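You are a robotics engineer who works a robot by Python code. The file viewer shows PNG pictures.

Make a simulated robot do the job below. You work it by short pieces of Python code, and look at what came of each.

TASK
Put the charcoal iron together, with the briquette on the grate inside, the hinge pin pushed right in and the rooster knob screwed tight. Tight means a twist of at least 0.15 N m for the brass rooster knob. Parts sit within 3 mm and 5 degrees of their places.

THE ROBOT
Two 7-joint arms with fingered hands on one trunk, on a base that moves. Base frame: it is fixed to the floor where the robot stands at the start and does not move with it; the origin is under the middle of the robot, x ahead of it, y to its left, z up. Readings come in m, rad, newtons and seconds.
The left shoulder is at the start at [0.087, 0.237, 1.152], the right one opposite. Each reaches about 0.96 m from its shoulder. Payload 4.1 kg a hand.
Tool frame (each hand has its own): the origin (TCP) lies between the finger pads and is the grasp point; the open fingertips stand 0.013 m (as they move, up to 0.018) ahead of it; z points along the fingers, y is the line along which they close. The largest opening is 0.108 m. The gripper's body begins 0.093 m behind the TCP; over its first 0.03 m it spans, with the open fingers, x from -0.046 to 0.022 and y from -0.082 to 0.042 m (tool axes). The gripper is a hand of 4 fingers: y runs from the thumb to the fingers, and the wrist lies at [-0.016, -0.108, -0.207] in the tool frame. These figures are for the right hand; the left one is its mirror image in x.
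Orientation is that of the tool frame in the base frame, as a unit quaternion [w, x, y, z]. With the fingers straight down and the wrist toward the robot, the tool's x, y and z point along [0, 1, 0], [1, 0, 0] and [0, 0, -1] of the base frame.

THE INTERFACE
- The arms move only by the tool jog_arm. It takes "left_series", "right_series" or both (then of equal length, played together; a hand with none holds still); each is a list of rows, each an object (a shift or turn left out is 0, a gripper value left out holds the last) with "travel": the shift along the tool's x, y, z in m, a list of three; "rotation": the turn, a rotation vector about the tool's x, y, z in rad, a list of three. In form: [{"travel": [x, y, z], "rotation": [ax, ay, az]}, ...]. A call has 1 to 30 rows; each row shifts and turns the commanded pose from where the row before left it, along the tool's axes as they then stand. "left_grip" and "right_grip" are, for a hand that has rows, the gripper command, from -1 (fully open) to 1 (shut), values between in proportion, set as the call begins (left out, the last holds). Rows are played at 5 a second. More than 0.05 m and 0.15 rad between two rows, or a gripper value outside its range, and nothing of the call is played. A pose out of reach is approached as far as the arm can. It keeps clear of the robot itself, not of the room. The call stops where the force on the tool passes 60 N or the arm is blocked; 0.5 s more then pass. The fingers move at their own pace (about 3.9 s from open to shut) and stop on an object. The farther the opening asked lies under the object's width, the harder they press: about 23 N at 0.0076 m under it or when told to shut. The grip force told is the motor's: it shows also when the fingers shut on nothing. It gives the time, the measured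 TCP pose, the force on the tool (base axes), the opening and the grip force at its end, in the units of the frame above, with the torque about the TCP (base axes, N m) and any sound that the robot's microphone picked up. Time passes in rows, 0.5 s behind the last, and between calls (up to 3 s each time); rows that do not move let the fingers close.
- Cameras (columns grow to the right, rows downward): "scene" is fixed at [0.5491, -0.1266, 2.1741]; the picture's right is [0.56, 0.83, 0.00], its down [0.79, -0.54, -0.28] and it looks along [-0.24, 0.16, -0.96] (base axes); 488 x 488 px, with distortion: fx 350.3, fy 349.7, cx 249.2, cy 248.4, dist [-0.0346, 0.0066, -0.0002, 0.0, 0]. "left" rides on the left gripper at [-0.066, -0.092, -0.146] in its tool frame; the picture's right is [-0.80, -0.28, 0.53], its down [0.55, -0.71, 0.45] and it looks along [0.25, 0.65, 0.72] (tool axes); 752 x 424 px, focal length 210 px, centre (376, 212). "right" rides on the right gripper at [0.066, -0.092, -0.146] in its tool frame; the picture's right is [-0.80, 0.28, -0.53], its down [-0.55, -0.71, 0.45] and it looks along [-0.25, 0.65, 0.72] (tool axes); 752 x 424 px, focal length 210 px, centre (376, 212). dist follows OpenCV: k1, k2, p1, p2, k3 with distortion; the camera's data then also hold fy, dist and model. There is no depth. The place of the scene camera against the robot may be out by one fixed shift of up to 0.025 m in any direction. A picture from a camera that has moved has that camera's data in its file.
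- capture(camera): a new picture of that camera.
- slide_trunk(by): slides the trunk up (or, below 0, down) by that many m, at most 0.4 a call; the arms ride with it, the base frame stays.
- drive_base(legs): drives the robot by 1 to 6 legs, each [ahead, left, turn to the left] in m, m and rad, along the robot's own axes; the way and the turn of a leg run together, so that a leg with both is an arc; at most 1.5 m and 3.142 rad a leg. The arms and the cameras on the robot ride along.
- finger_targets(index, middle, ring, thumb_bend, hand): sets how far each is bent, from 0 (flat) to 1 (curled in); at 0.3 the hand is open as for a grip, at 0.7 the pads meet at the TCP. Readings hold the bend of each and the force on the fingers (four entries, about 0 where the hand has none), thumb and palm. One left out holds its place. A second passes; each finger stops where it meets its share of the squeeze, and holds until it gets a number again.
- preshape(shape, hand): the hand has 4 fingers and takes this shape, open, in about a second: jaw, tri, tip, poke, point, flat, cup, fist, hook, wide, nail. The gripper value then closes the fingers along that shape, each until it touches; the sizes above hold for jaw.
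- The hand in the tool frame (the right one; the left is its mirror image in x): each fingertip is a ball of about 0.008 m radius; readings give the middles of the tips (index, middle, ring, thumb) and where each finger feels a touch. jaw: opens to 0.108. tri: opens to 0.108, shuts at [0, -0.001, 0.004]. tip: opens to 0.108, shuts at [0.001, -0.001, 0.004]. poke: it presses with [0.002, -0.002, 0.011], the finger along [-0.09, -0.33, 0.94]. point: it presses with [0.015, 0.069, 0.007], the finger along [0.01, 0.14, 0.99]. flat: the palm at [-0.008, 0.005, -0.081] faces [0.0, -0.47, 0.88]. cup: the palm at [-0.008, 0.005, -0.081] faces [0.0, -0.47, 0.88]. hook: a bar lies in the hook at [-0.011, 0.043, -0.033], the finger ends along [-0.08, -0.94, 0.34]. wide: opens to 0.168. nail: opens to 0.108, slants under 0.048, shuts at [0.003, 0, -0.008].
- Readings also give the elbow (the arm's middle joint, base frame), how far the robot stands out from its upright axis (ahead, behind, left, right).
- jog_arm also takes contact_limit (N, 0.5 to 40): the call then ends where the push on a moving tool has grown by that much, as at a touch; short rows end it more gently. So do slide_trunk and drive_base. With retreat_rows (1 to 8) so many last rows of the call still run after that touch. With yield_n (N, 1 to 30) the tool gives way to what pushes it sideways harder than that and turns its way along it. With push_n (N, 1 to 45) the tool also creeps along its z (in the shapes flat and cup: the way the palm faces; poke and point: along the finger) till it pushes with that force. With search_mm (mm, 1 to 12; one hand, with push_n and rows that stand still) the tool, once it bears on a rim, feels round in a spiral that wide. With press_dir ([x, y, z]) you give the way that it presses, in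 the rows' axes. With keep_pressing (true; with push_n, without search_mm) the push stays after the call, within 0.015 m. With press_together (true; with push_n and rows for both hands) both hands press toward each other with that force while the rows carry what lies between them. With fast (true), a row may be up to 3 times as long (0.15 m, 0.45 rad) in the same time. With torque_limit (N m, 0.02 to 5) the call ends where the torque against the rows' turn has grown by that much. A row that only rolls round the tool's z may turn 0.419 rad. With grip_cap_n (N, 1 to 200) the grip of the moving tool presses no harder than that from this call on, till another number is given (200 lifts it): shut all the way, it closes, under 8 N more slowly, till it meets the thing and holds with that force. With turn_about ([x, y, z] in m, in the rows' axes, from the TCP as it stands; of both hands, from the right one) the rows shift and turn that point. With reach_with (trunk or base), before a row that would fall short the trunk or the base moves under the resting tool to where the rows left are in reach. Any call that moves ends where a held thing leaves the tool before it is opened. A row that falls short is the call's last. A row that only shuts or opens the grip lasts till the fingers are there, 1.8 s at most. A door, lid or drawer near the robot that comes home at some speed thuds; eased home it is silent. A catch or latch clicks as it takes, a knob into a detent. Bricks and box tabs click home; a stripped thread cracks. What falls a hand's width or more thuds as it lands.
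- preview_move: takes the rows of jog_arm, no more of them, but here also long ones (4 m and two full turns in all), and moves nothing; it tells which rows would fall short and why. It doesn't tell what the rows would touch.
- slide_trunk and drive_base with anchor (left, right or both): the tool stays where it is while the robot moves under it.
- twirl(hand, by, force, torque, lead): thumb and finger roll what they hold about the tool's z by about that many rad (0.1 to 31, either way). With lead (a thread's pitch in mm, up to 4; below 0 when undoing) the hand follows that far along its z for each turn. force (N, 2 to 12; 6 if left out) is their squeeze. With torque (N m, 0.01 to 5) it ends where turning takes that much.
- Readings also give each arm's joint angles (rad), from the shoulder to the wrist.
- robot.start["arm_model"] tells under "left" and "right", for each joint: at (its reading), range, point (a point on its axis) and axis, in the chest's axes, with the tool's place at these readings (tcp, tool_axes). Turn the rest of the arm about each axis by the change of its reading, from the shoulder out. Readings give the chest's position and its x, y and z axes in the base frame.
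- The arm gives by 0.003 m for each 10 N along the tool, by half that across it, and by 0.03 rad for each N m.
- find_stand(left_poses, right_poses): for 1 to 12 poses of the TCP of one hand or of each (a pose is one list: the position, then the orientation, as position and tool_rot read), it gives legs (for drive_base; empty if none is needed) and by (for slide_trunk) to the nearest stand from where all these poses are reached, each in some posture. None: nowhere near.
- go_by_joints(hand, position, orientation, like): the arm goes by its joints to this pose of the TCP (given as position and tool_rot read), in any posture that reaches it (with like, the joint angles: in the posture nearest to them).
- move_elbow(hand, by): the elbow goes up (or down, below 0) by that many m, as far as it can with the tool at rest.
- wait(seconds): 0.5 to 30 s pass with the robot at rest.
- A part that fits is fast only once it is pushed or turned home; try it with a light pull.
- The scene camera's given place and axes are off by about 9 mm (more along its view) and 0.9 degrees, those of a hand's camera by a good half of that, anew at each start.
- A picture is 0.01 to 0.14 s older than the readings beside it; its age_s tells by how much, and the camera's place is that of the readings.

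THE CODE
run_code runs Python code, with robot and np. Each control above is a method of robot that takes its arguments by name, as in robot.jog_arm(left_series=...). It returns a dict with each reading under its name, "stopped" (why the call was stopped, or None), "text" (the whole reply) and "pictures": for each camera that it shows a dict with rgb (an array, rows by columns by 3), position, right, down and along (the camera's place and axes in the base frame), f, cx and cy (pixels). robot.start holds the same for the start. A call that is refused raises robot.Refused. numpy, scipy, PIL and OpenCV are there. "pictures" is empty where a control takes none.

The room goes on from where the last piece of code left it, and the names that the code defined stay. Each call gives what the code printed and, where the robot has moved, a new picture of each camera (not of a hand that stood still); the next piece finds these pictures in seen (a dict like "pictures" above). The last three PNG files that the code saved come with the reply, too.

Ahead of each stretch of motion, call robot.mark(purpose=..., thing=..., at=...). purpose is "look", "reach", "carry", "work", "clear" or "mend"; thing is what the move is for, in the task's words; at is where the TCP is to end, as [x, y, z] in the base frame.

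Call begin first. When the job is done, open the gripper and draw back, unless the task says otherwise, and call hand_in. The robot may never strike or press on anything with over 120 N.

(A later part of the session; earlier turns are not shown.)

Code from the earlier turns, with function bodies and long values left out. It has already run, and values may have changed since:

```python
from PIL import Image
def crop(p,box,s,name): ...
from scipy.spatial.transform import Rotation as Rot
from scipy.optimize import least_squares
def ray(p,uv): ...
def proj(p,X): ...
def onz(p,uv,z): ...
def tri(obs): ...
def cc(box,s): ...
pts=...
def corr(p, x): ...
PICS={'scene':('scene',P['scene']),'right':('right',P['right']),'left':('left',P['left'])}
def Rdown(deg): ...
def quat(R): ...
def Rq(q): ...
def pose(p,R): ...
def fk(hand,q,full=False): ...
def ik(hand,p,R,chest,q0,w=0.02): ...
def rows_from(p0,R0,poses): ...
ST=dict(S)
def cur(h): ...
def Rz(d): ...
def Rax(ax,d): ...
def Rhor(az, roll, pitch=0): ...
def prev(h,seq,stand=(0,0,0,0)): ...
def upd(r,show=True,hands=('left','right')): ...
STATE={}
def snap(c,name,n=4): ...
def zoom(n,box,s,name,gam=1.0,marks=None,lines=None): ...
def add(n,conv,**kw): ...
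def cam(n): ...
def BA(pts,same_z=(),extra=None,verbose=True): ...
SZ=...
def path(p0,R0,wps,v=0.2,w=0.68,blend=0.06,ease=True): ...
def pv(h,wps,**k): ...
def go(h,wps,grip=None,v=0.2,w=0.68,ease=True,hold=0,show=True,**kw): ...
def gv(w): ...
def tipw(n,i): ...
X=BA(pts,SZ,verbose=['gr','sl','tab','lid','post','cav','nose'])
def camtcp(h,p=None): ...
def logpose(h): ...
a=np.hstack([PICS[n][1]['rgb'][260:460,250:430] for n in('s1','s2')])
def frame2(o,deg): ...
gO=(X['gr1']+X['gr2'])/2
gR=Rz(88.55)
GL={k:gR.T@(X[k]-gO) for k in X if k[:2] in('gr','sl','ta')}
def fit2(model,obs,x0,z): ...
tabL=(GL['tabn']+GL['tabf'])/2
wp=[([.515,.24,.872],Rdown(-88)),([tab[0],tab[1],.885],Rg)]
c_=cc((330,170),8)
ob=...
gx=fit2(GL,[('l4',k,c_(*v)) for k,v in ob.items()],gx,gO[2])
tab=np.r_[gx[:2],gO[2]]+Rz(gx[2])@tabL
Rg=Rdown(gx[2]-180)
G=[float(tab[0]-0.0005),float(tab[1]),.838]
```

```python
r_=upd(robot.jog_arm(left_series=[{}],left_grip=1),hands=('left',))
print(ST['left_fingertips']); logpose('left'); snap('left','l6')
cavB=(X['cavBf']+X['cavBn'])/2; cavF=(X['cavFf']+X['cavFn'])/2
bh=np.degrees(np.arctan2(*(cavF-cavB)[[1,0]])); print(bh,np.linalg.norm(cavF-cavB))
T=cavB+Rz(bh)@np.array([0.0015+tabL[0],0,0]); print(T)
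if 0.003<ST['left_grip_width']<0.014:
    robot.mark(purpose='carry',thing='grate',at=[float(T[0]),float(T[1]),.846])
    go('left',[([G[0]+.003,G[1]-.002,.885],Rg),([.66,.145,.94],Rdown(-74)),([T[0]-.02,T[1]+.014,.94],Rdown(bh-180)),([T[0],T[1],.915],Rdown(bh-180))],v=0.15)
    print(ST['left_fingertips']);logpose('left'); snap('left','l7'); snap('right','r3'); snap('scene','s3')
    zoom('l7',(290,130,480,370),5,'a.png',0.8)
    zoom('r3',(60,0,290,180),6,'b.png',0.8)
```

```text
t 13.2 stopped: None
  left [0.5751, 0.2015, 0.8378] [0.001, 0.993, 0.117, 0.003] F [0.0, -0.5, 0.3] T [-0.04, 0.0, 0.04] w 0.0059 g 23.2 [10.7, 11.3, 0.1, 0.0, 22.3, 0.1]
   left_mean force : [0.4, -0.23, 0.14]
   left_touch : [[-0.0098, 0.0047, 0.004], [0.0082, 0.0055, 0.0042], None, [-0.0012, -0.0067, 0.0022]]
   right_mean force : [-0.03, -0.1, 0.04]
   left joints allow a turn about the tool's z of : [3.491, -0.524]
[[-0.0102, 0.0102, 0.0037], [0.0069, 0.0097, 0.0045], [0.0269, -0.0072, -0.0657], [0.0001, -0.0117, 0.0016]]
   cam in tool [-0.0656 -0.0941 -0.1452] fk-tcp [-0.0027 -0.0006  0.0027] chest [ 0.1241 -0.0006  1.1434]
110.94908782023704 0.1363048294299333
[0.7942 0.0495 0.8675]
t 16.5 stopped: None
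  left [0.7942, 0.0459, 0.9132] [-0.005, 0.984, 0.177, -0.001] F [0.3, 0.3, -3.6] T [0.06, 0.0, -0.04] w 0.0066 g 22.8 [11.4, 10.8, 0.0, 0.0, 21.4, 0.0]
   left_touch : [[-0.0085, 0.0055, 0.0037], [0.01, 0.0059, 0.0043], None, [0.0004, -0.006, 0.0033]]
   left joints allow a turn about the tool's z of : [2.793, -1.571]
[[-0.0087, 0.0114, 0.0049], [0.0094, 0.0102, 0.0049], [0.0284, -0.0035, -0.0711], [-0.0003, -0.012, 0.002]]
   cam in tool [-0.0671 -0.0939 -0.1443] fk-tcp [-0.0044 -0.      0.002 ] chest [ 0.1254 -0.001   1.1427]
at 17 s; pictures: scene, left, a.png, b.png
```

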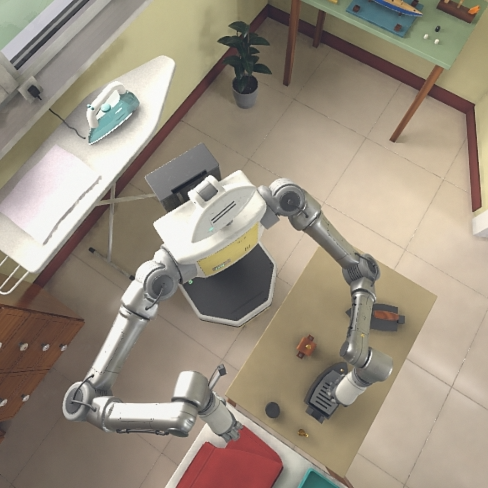

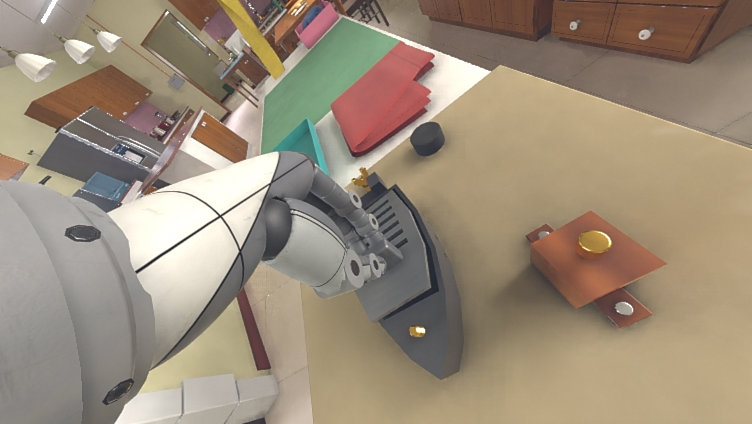

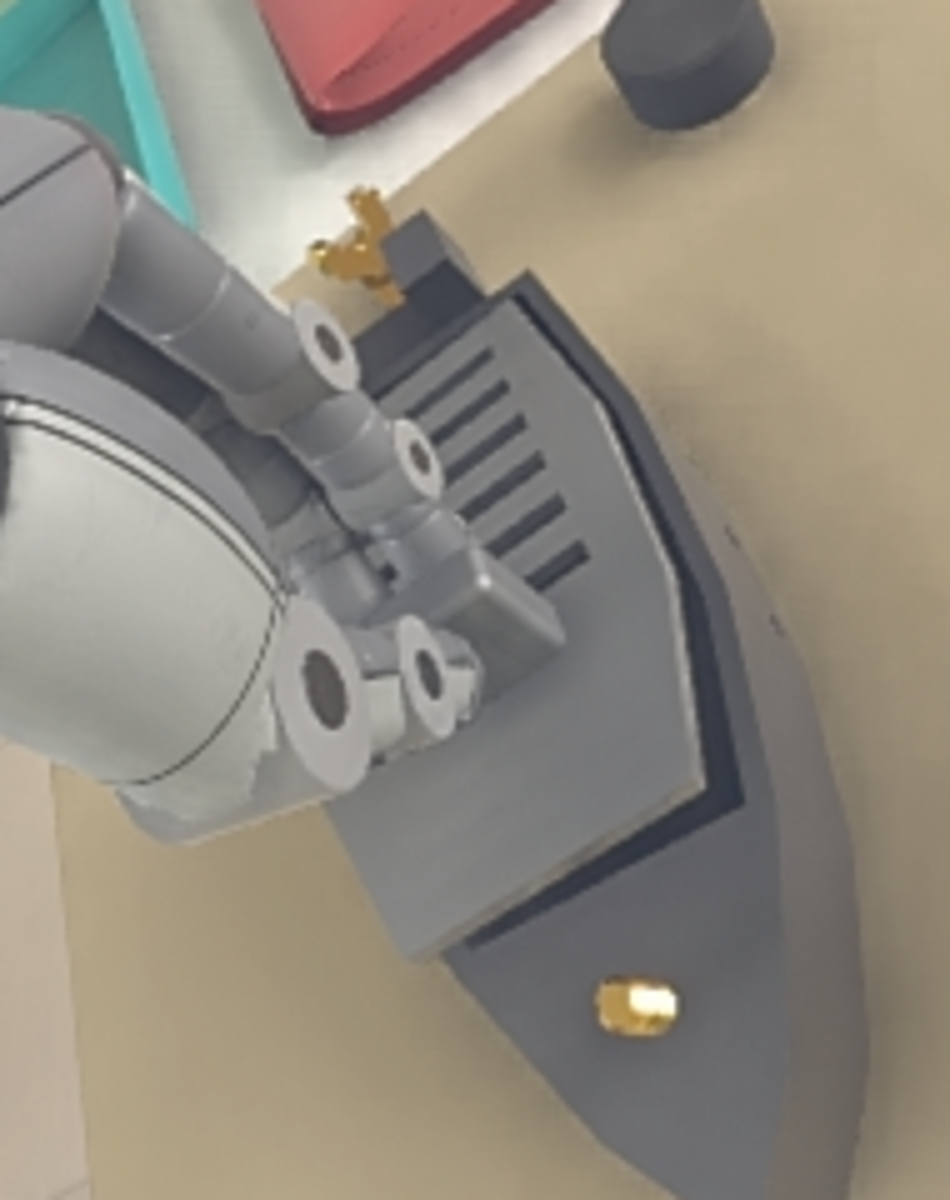

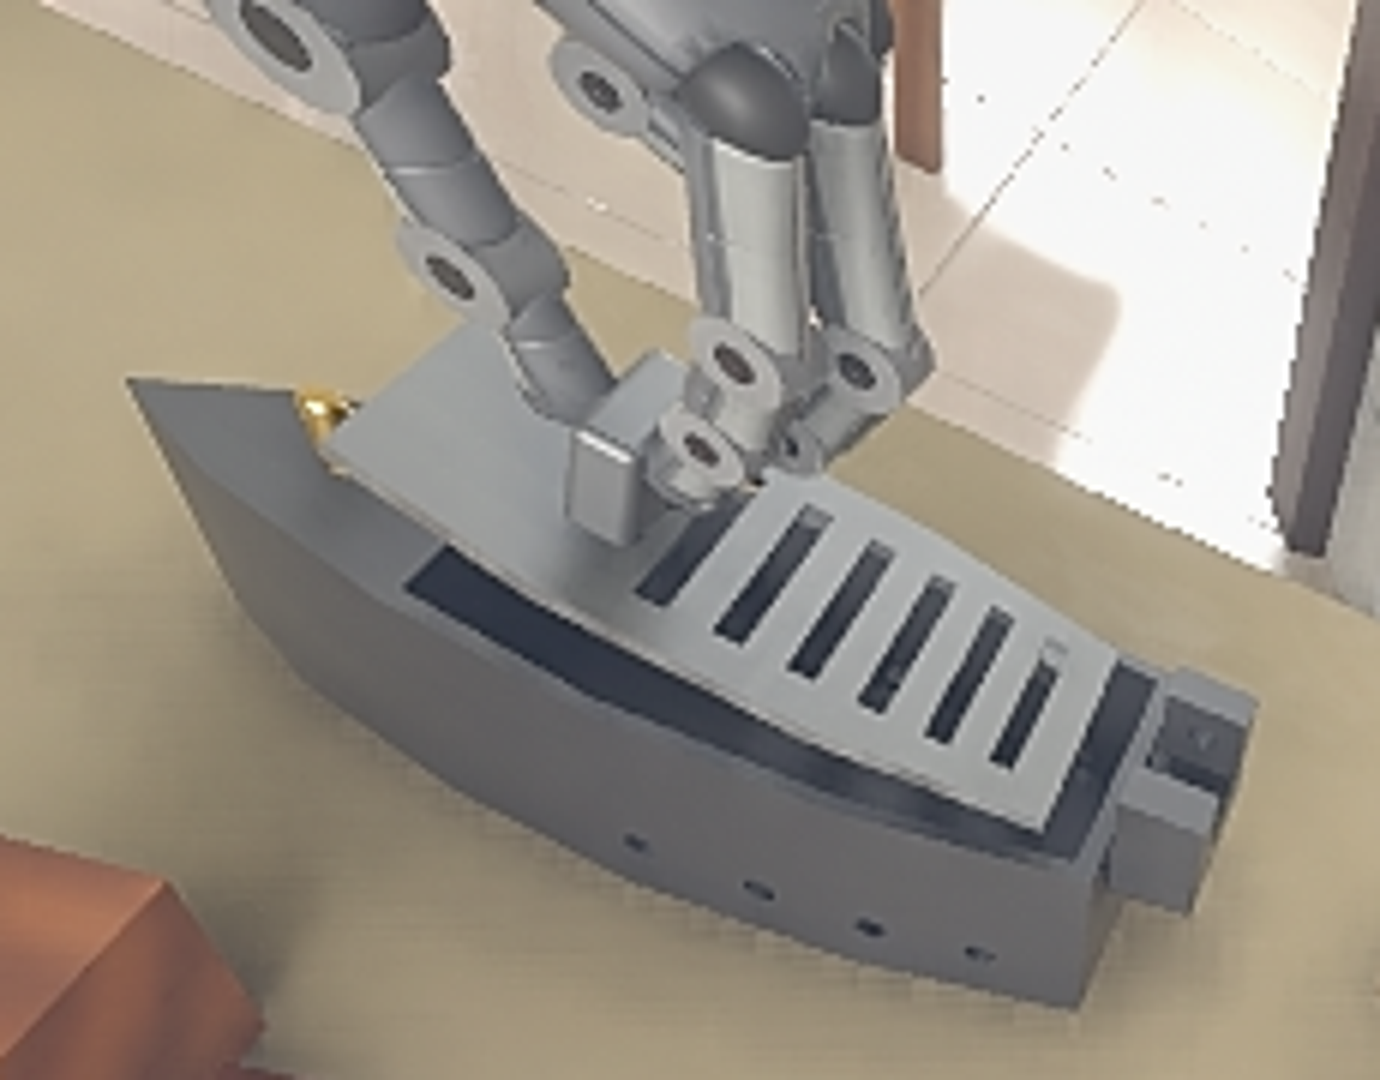

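```python
zoom('l7',(340,160,470,290),9,'a.png',0.7)
zoom('l7',(345,260,475,390),9,'b.png',0.7)
zoom('l7',(515,200,675,340),8,'c.png',0.8)
```

```text
at 17 s; pictures: a.png, b.png, c.png
```

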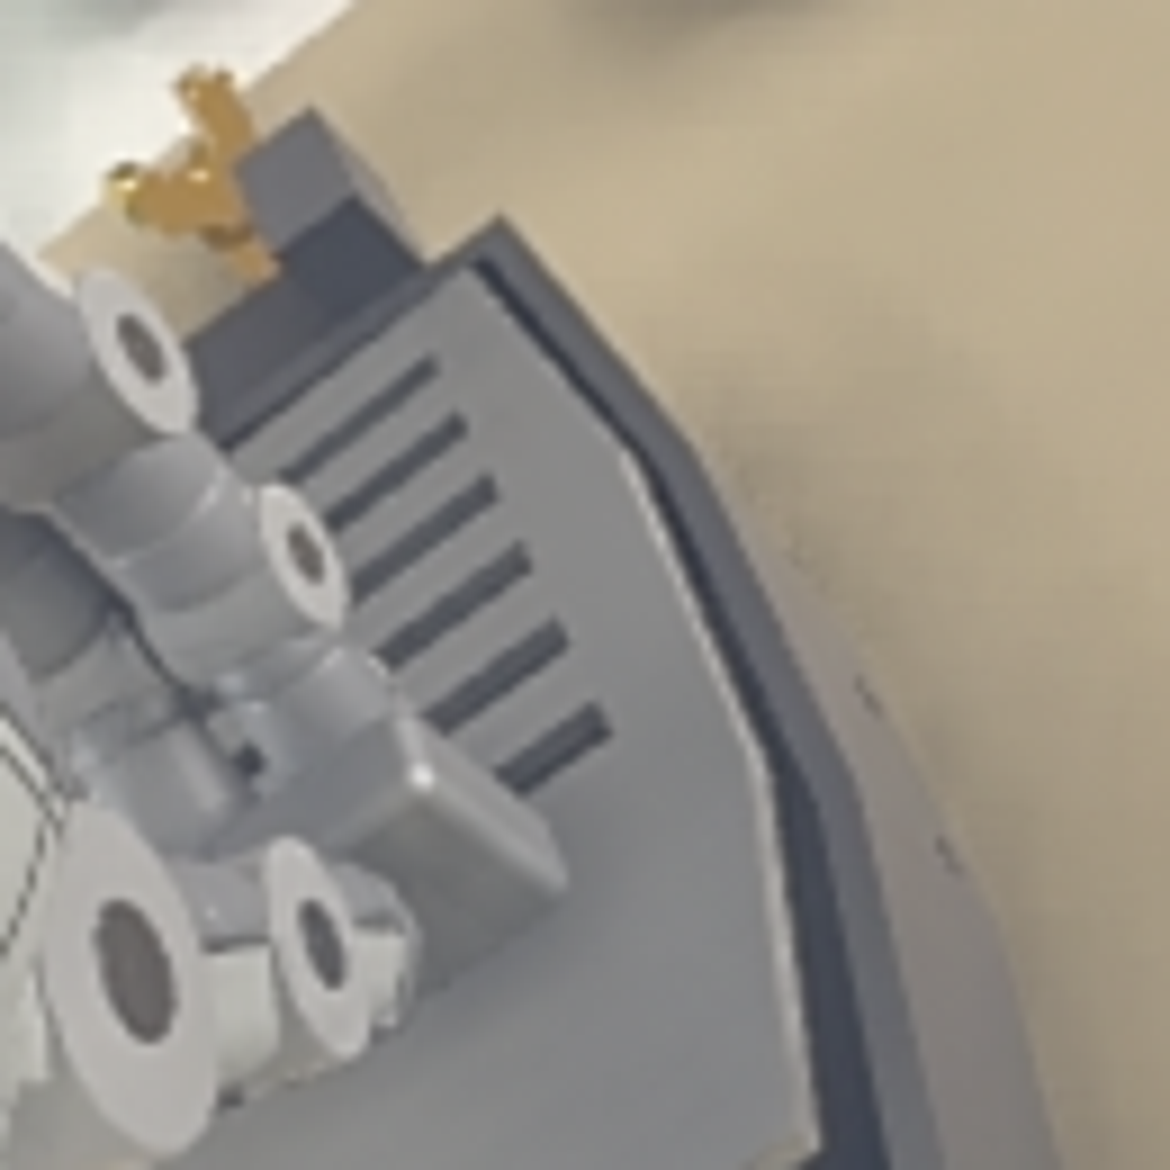

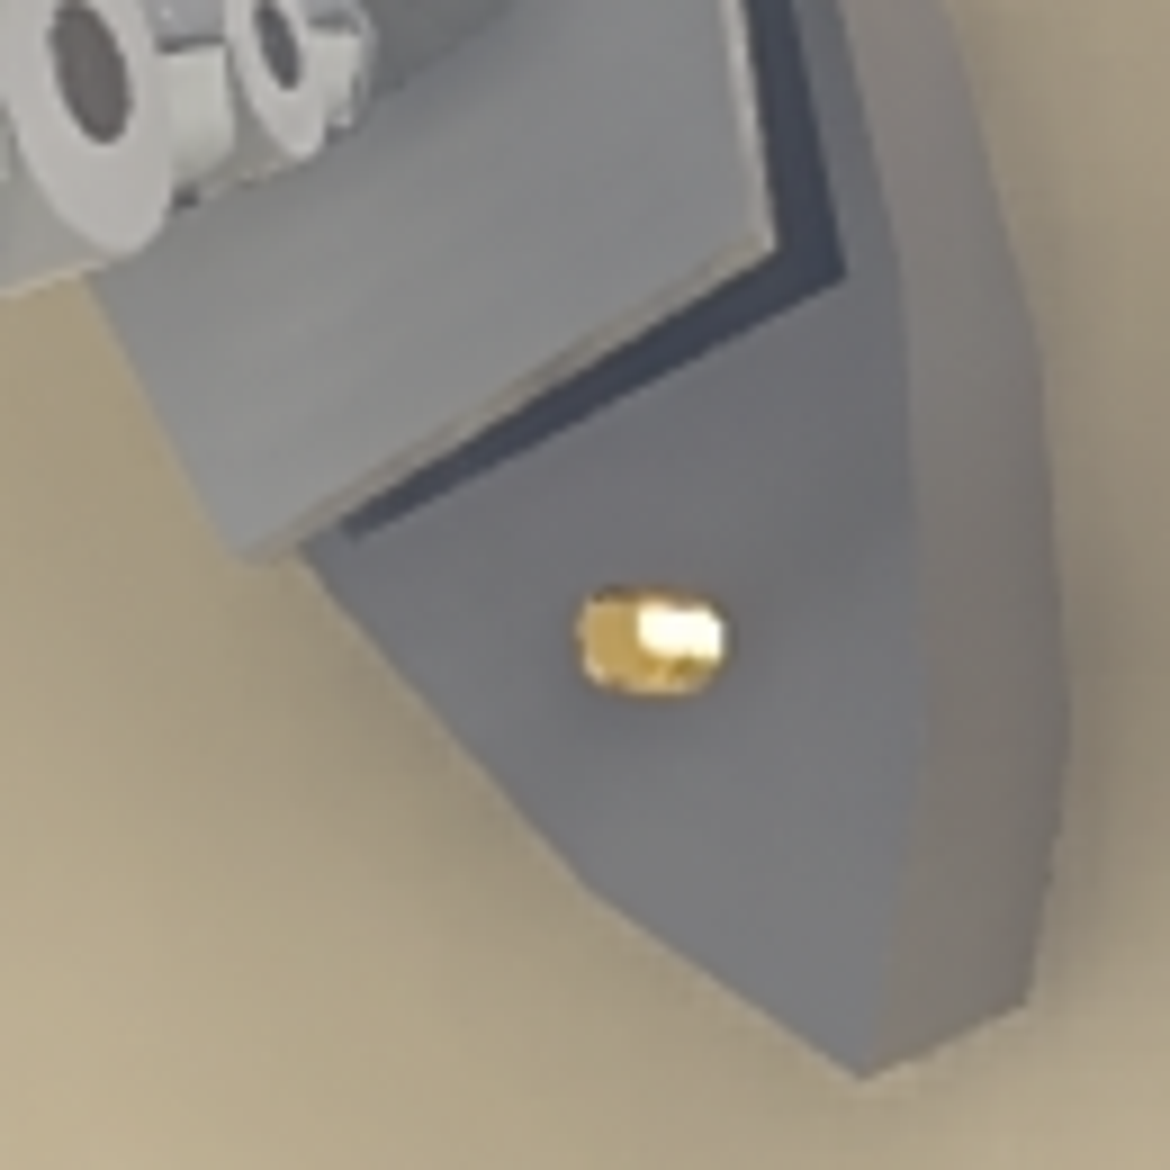

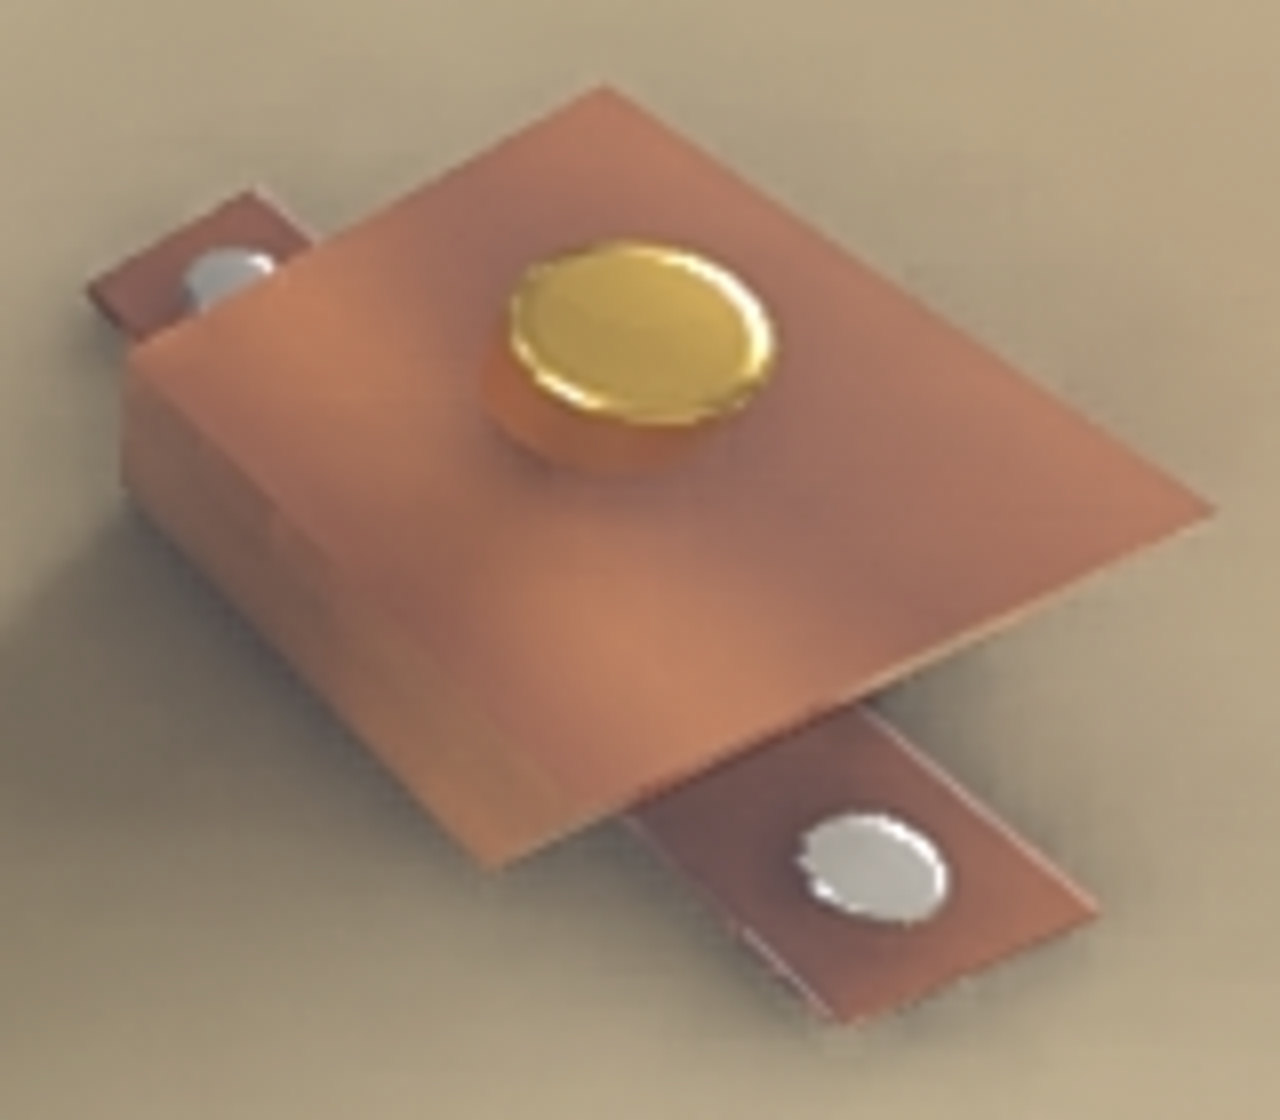

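```python
OFFS={'left':np.array([-.066,-.093,-.1452]),'right':np.array([.066,-.092,-.1455])}
FKB={'left':np.array([-.0034,-.0003,.0022]),'right':np.array([-.0040,0,.0014])}
def fused(h,s,p=None):
    R=Rq(s[h+'_tool_rot']); a,B=fk(h,s[h+'_joint angles']); CA=np.array(s['chest axes']).T
    es=[np.array(s[h+'_position']),CA@a+s['chest position']-FKB[h]]; w=[1,1]
    if p is not None: es.append(np.array(p.get('raw',p['position']))-R@OFFS[h]); w.append(0.8)
    return np.average(es,0,w),R
def fixpic(n):
    c,p=PICS[n]
    if c=='scene': return
    p=dict(p); p.setdefault('raw',np.array(p['position'])); t,R=fused(c,STATE[n],p); p['position']=t+R@OFFS[c]; p['tcp']=t; p['R']=R; PICS[n]=(c,p)
for n in PICS: fixpic(n)
_snap=snap
def snap(c,name,n=4): _snap(c,name,n); fixpic(name)
def cur(h): return fused(h,ST,robot.capture(camera=h)['pictures'][h])
a_=cc((340,160),9); b_=cc((345,260),9); c_=cc((515,200),8); d_=cc((60,0),6)
add('l7',a_,backn=(502,212),cavBn=(483,254),lugN_ob=(313,103),lugN_of=(358,194),lugN_if=(277,252),lugN_ib=(234,164))
add('l7',b_,cavFn=(848,275),cavFf=(350,546),nosetop=(865,1082),nosebot=(1029,1002),studtop=(628,642))
add('l7',c_,blk4=(605,82),blk1=(1221,509),blk2=(491,872),blk3=(126,356),pinhead=(643,333),blkb3=(120,482))
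add('l7',cc((290,130),5),briq=(679,25))
add('r3',d_,nosetop=(123,378),cavFn=(403,588),cavBf=(1160,680),cavBn=(1079,862),backn=(1091,881),backbotn=(1078,1012),blk3=(166,880),blkb3=(265,1026),lugN_of=(1117,803),lugN_ob=(1208,833),lugN_ib=(1220,796),lugF_ob=(1259,698),lugF_of=(1182,667),lugF_ib=(1249,727),lugF_if=(1169,696))
add('l5',cc((320,160),7),blkb1=(263,152),blk1=(104,6))
add('l4',cc((330,170),8),blkb1=(369,218),blk1=(221,88))
del pts['briq']['l7']
X=BA(pts,SZ,verbose=['cav','nose','stud','back','lug','hole','pin','briq'])
def fit6(model,obs,p0,R0,quiet=False):
    f=lambda x:np.concatenate([proj(cam(n),x[:3]+Rot.from_rotvec(x[3:]).as_matrix()@R0@model[k])-uv for n,k,uv in obs])
    o=least_squares(f,np.r_[p0,0,0,0],x_scale=[.001]*3+[.01]*3); 
    if not quiet: print('fit',o.x[:3],'rot in model axes deg',np.degrees(R0.T@o.x[3:]),o.fun.round(1))
    return o.x[:3],Rot.from_rotvec(o.x[3:]).as_matrix()@R0
gO=(X['gr1']+X['gr2'])/2; GL={k:gR.T@(X[k]-gO) for k in X if k[:2] in('gr','sl','ta')}; print(GL['gr1'],GL['gr2'],GL['gr3'],GL['gr4'])
obL=[('l7',k,a_(*v)) for k,v in dict(gr2=(468,263),sl1n=(436,361),sl2n=(463,421),sl3n=(494,485),sl4n=(527,555),sl5n=(565,631),sl6n=(604,716)).items()]+[('l7','gr3',b_(754,232)),('l7','gr4',b_(240,556))]
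obR=[('r3',k,d_(*v)) for k,v in dict(gr2=(1043,826),gr1=(1121,655),gr3=(327,441),sl1n=(1001,767),sl2n=(937,741),sl3n=(870,710),sl4n=(800,676),sl5n=(727,640),sl6n=(648,602),sl2f=(1002,608),sl3f=(943,577),sl4f=(881,541),sl5f=(818,505)).items()]
cavB=(X['cavBf']+X['cavBn'])/2; cavF=(X['cavFf']+X['cavFn'])/2
bh=np.degrees(np.arctan2(*(cavF-cavB)[[1,0]])); print(cavB,cavF,bh,np.linalg.norm(cavF-cavB))
for ob in (obL,obR,obL+obR): gp,gRR=fit6(GL,ob,cavB+[0,0,.02],Rz(bh)); print([Rz(bh).T@(gp+gRR@GL[k]-cavB) for k in('gr1','gr2','gr3','gr4')])
print(cur('left'))
```

```text
scene [ 0.0052 -0.0051 -0.0005  0.0035 -0.0107  0.0047] sd [0.0074 0.008  0.005  0.0059 0.0053 0.0035]
right [-0.0005  0.0027  0.0081  0.0041  0.0007  0.009 ] sd [0.0019 0.0017 0.0022 0.003  0.0027 0.0025]
left [-0.0008 -0.0036 -0.0065 -0.0005  0.0076  0.0038] sd [0.0014 0.0013 0.0019 0.0021 0.0022 0.0023]
   l1 [0.0003 0.     0.0003 0.0003 0.0009 0.0002]
   l2 [ 0.0001 -0.0001 -0.0001  0.0004  0.0011  0.001 ]
   l4 [ 0.0003  0.     -0.     -0.0001  0.0006  0.0002]
   l5 [-0.0005 -0.0002 -0.0002  0.0006 -0.001  -0.0002]
   l7 [-0.0001  0.0001 -0.0002 -0.0012  0.0006  0.    ]
   left [-0.0001  0.     -0.     -0.     -0.0014 -0.0008]
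   r1 [ 0.0001 -0.0002 -0.0002  0.0003  0.0007  0.0006]
   r3 [-0.0006 -0.0003  0.0004  0.0009 -0.0005  0.0001]
   right [ 0.0005  0.0007  0.0001 -0.0007 -0.0001  0.0003]
   scene [ 0. -0. -0.  0. -0.  0.]
studtop [0.7726 0.1047 0.8827] sd [1.  0.9 2.7] 6 {}
studbase [0.7733 0.1049 0.8665] sd [1.1 1.  2.7] 2 {'left': [0.2, -0.8]}
nosebot [0.7607 0.1368 0.8074] sd [1.  0.9 2.7] 4 {}
nosetop [0.7606 0.1368 0.8668] sd [0.9 0.9 2.7] 6 {}
cavFn [0.7522 0.0726 0.8668] sd [1.  0.9 2.7] 7 {}
cavFf [0.81   0.0946 0.8667] sd [1.1 1.  2.7] 6 {}
backn [ 0.7885 -0.0648  0.8667] sd [1.2 1.2 2.7] 6 {}
backf [ 0.8734 -0.0321  0.867 ] sd [1.4 1.3 2.7] 4 {'right': [0.7, 1.0]}
pinhead [0.6409 0.055  0.8817] sd [0.8 0.9 2.6] 5 {}
briq [ 0.7461 -0.1732  0.8336] sd [1.4 1.5 2.7] 4 {}
cavBf [ 0.8679 -0.0298  0.8668] sd [1.4 1.2 2.7] 5 {'left': [-0.8, 0.0]}
cavBn [ 0.7918 -0.0588  0.8666] sd [1.2 1.2 2.7] 6 {}
backbotn [ 0.7885 -0.0652  0.8075] sd [1.4 1.3 2.7] 3 {}
cavFfb [0.8088 0.0944 0.8165] sd [3.1 3.1 4.5] 2 {'right': [-0.1, -1.0]}
lugN_of [ 0.8018 -0.0618  0.8854] sd [1.3 1.2 2.7] 5 {}
lugN_ob [ 0.8097 -0.082   0.8853] sd [1.3 1.3 2.7] 5 {}
lugN_ib [ 0.824  -0.0762  0.8854] sd [1.3 1.3 2.7] 4 {}
lugF_ob [ 0.867  -0.0599  0.8854] sd [1.4 1.3 2.7] 5 {}
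lugF_of [ 0.8594 -0.0406  0.8852] sd [1.4 1.2 2.7] 5 {}
lugF_ib [ 0.8545 -0.065   0.8852] sd [1.4 1.3 2.7] 4 {}
lugF_if [ 0.8464 -0.0455  0.8852] sd [1.3 1.2 2.7] 4 {}
holeFi [ 0.8499 -0.0544  0.875 ] sd [1.4 1.3 2.7] 3 {}
lugN_if [ 0.8157 -0.0566  0.8854] sd [1.3 1.3 2.7] 3 {}
[-0.0002 -0.0389 -0.    ] [0.0002 0.0389 0.    ] [ 0.1343  0.0293 -0.0001] [ 0.1337 -0.0295 -0.0001]
[ 0.8299 -0.0443  0.8667] [0.7811 0.0836 0.8667] 110.87225625194417 0.13692482513744506
fit [ 0.8264 -0.0351  0.8731] rot in model axes deg [  4.1099 -11.7645   1.8226] [-0.5  0.6  0.1  0.   0.2 -0.4  0.1 -0.2  0.2 -0.2 -0.  -0.1  0.1  0.1 -0.1  0.2  0.  -0. ]
[array([ 0.0112, -0.0388,  0.0037]), array([0.0085, 0.0387, 0.009 ]), array([0.1402, 0.0324, 0.0357]), array([ 0.1419, -0.0263,  0.0316])]
fit [ 0.8291 -0.0326  0.8706] rot in model axes deg [  1.074  -12.7957   2.2326] [ 0.  -0.8 -0.9 -1.  -0.6 -0.1 -0.6  0.8 -0.1  0.3  0.1 -0.1  0.1 -0.1  0.2  0.   0.4 -0.   0.2  0.2  0.4  0.   0.5  0.3  0.3  0.3]
[array([ 0.0126, -0.0423,  0.0033]), array([0.0098, 0.0354, 0.0045]), array([0.1409, 0.0308, 0.034 ]), array([ 0.1427, -0.028 ,  0.033 ])]
fit [ 0.8268 -0.0349  0.8739] rot in model axes deg [  2.3255 -11.7031   2.0184] [-0.6  1.  -0.1  0.2  0.1 -0.2  0.  -0.1  0.2 -0.1  0.1 -0.   0.3  0.1  0.6 -0.  -0.6 -0.3  0.4 -1.1 -0.4 -0.7 -1.4 -0.  -0.3  0.6  0.1  0.   0.1
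 -0.3  0.  -0.3 -0.  -0.2  0.1 -0.2  0.5  0.4  0.6  0.3  0.7  0.7  0.4  0.8]
[array([ 0.0113, -0.0394,  0.0057]), array([0.0086, 0.0383, 0.0087]), array([0.1402, 0.0329, 0.0355]), array([ 0.1419, -0.0259,  0.0332])]
(array([0.7934, 0.0461, 0.9129]), array([[ 0.9373,  0.3485, -0.0037],
       [ 0.3485, -0.9373,  0.0095],
       [-0.0002, -0.0102, -0.9999]]))
at 17 s; pictures: none, as the robot has not moved
```

```python
p7,R7=PICS['l7'][1]['tcp'],PICS['l7'][1]['R']
for nm,u,v in [('th dist',(322,945),(449,275)),('th mid',(135,970),(274,35)),('ix dist',(305,553),(700,453)),('ix mid',(140,350),(733,363))]:
    Y,e=tri([(cam('l7'),a_(*u)),(cam('r3'),d_(*v))]); print(nm,R7.T@(Y-p7),e)
print('grate in tool',R7.T@(gp-p7),R7.T@gRR)
snap('left','l7b'); print(np.abs(PICS['l7b'][1]['rgb'].astype(float)-PICS['l7'][1]['rgb'])[190:320,360:440].mean())
Image.fromarray(PICS['r3'][1]['rgb']).save('a.png')
zoom('l6',(320,160,470,340),7,'b.png',0.8)
```

```text
th dist [-0.0112 -0.0237 -0.0257] [array([0.1, 0. ]), array([ 0.1, -0.2])]
th mid [-0.0142 -0.0376 -0.0598] [array([0.2, 0. ]), array([ 0.2, -0.3])]
ix dist [-0.0191  0.0178 -0.0174] [array([0.4, 0.1]), array([ 0.4, -0.5])]
ix mid [-0.021   0.0264 -0.0435] [array([0.2, 0. ]), array([ 0.2, -0.2])]
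grate in tool [0.0031 0.0879 0.0381] [[-0.039  -0.9982  0.0454]
 [-0.9803  0.047   0.1917]
 [-0.1935 -0.037  -0.9804]]
4.111346153846154
at 17 s; pictures: a.png, b.png
```

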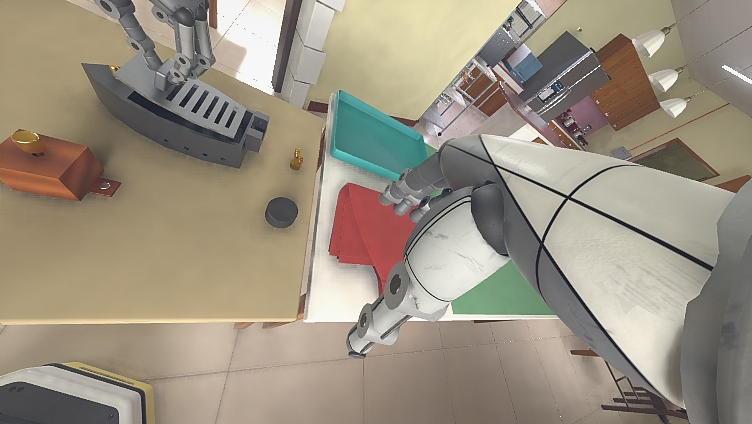

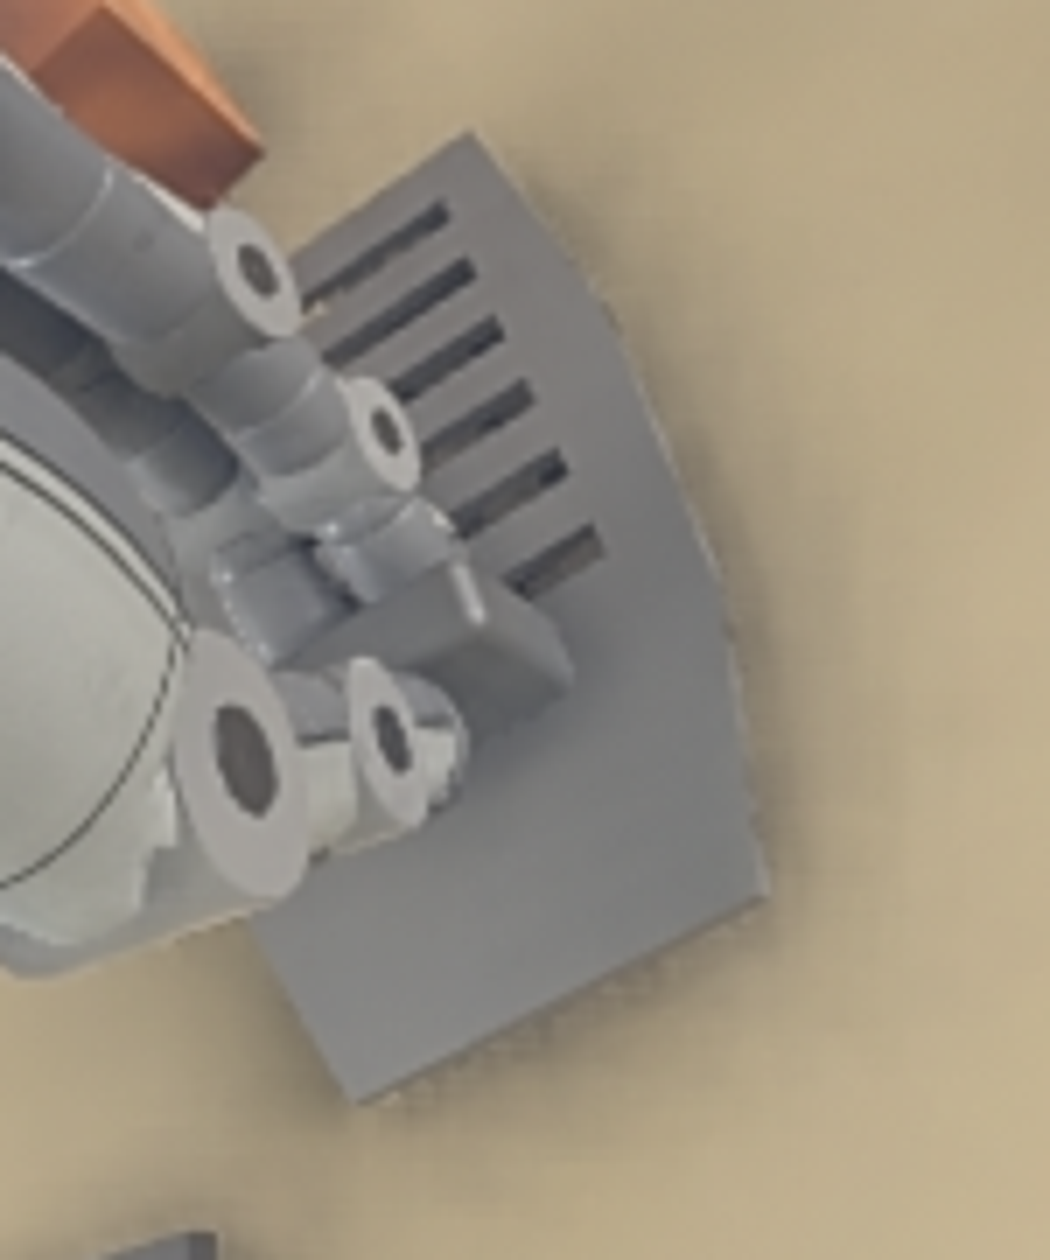

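```python
def retarget(p,R,op,oR,tp,tR):
    D=tR@oR.T; return tp+D@(p-op),D@R
tR=Rz(bh)@Rax([0,1,0],-3); tp=cavB+Rz(bh)@[0.0025,0,0.005]
p1,R1=retarget(p7,R7,gp,gRR,tp,tR); print(p1,R1)
if pv('left',[(p1,R1),(p1-[0,0,.05],R1)]):
    go('left',[(p1,R1)],v=0.06,w=0.3); logpose('left'); snap('left','l8'); snap('right','r4')
    mk=[tp+tR@v for v in GL.values()]+[X[k] for k in X if k[:3] in('cav','nos','bac','lug','stu')]
    zoom('l8',(320,150,460,380),6,'a.png',0.7,marks=mk)
    zoom('r4',(60,20,290,180),6,'b.png',0.8,marks=mk)
```

```text
[0.7957 0.0443 0.8969] [[ 0.9474  0.3084  0.0851]
 [ 0.317  -0.9409 -0.1194]
 [ 0.0433  0.1401 -0.9892]]
5 rows: every row is in reach
t 18.0 stopped: None
  left [0.7945, 0.0452, 0.8978] [0.068, 0.984, 0.162, 0.03] F [-0.1, -0.6, -3.4] T [0.07, 0.01, -0.01] w 0.0062 g 23.1 [11.3, 10.7, 0.1, 0.1, 21.7, 0.1]
   left_touch : [[-0.0082, 0.0059, 0.0045], [0.0098, 0.0063, 0.0039], None, [-0.0002, -0.0062, 0.003]]
   left joints allow a turn about the tool's z of : [2.793, -1.92]
   cam in tool [-0.0653 -0.0927 -0.1448] fk-tcp [-0.0029 -0.0001  0.0023] chest [ 0.1252 -0.0009  1.1427]
at 18 s; pictures: scene, left, a.png, b.png
```

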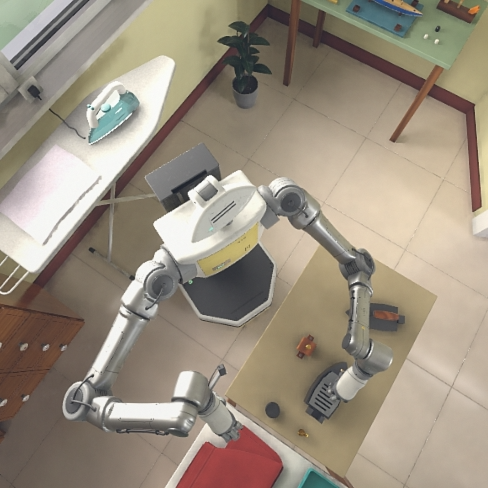

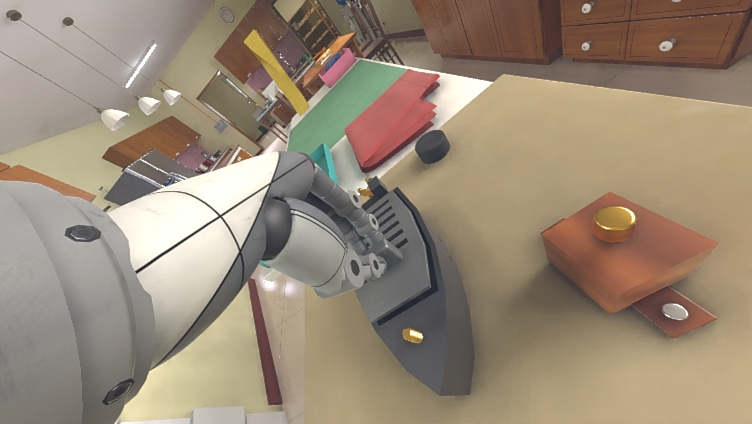

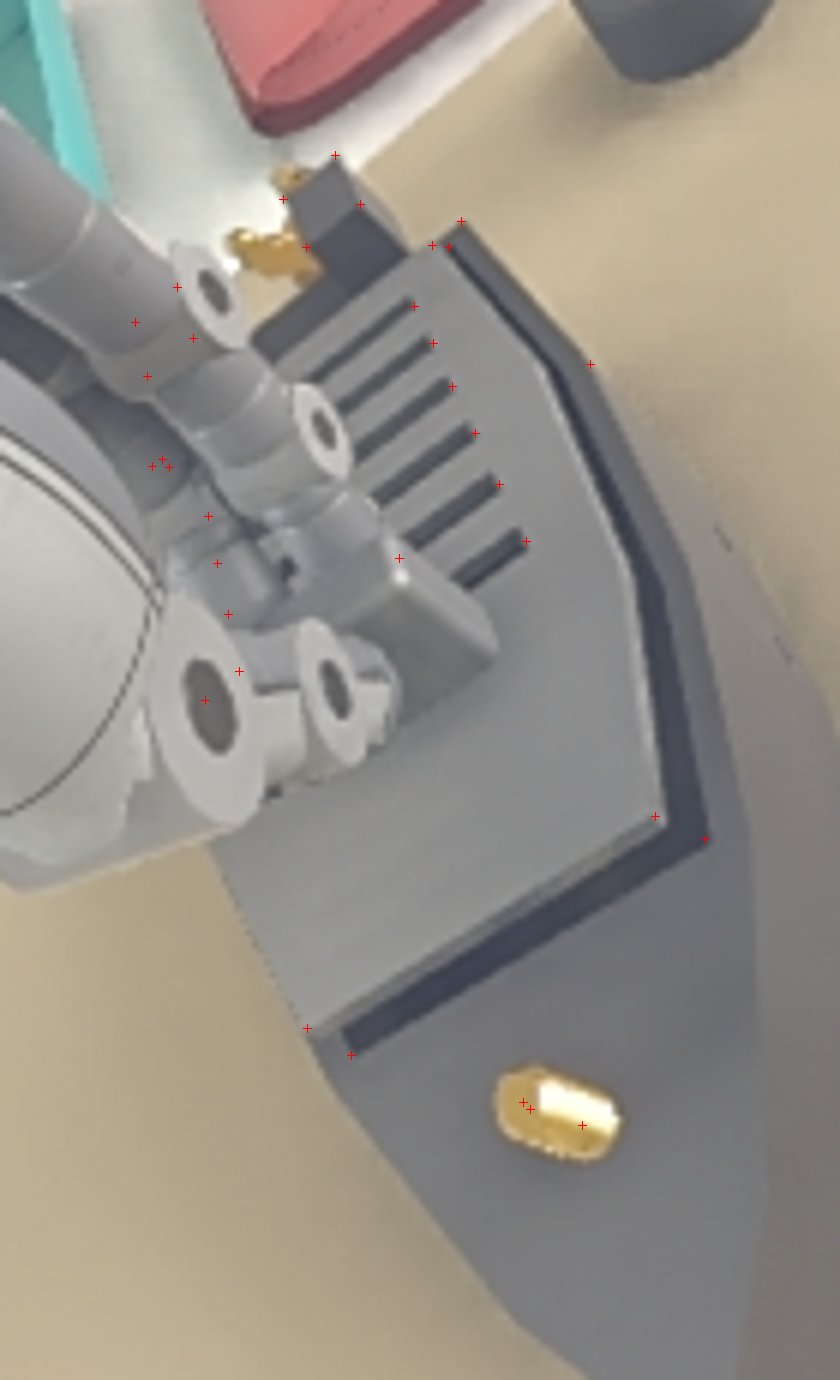

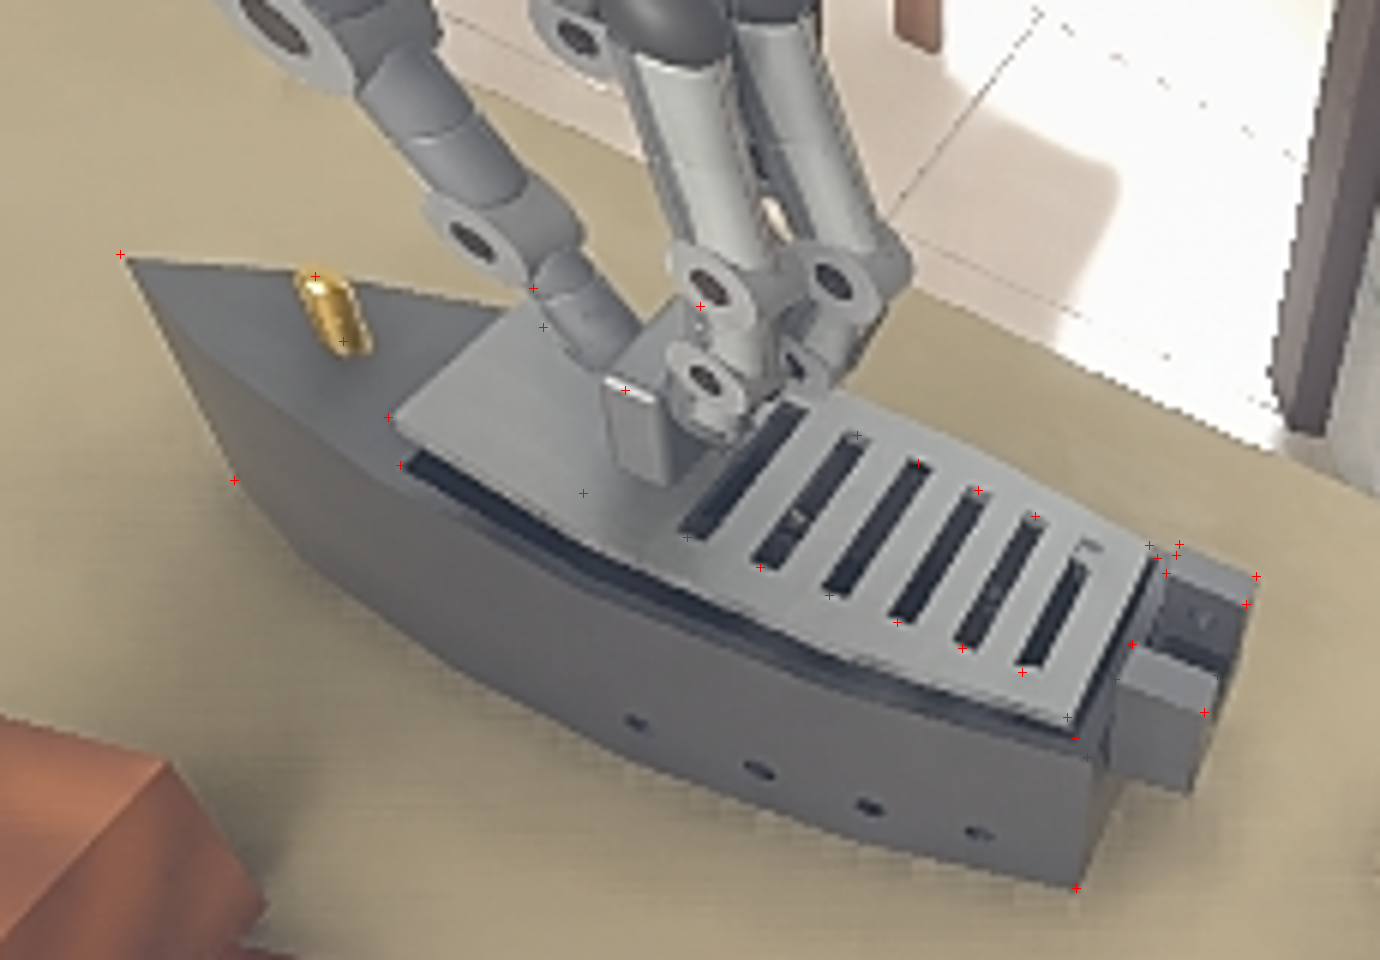

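```python
p,R=cur('left')
robot.mark(purpose='carry',thing='grate',at=[float(p[0]),float(p[1]),.848])
r_=go('left',[(p+Rz(bh)@[-0.0005,0,-0.051],R)],v=0.025,contact_limit=4)
logpose('left'); snap('left','l9'); snap('right','r5')
tp=cavB+Rz(bh)@[0.0015,0,-0.038]
mk=[tp+Rz(bh)@v for v in GL.values()]+[X[k] for k in X if k[:3] in('cav','nos','bac','lug','stu')]
zoom('l9',(300,130,440,360),6,'a.png',0.7,marks=mk)
zoom('r5',(60,20,290,180),6,'b.png',0.8,marks=mk)
```

```text
t 21.4 stopped: stopped in row 13 (left hand): the force on the tool changed by as much as was asked; the commanded pose now lies on the row's line, as far along as the tool got
  left [0.7952, 0.0433, 0.8494] [0.069, 0.984, 0.162, 0.03] F [0.3, 0.9, -2.1] T [0.01, 0.02, -0.02] w 0.0065 g 22.9 [10.5, 9.5, 0.0, 0.0, 20.3, 0.0]
   left_touch : [[-0.0086, 0.0066, 0.004], [0.0106, 0.0058, 0.0047], None, [0.0001, -0.0071, 0.0029]]
   left joints allow a turn about the tool's z of : [2.793, -2.269]
   stopped in row 13 (left hand) : the force on the tool changed by as much as was asked; the commanded pose now lies on the row's line, as far along as the tool got
   cam in tool [-0.0663 -0.094  -0.1447] fk-tcp [-0.0031 -0.0001  0.002 ] chest [ 0.125  -0.0009  1.1427]
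at 21 s; pictures: scene, left, a.png, b.png
```

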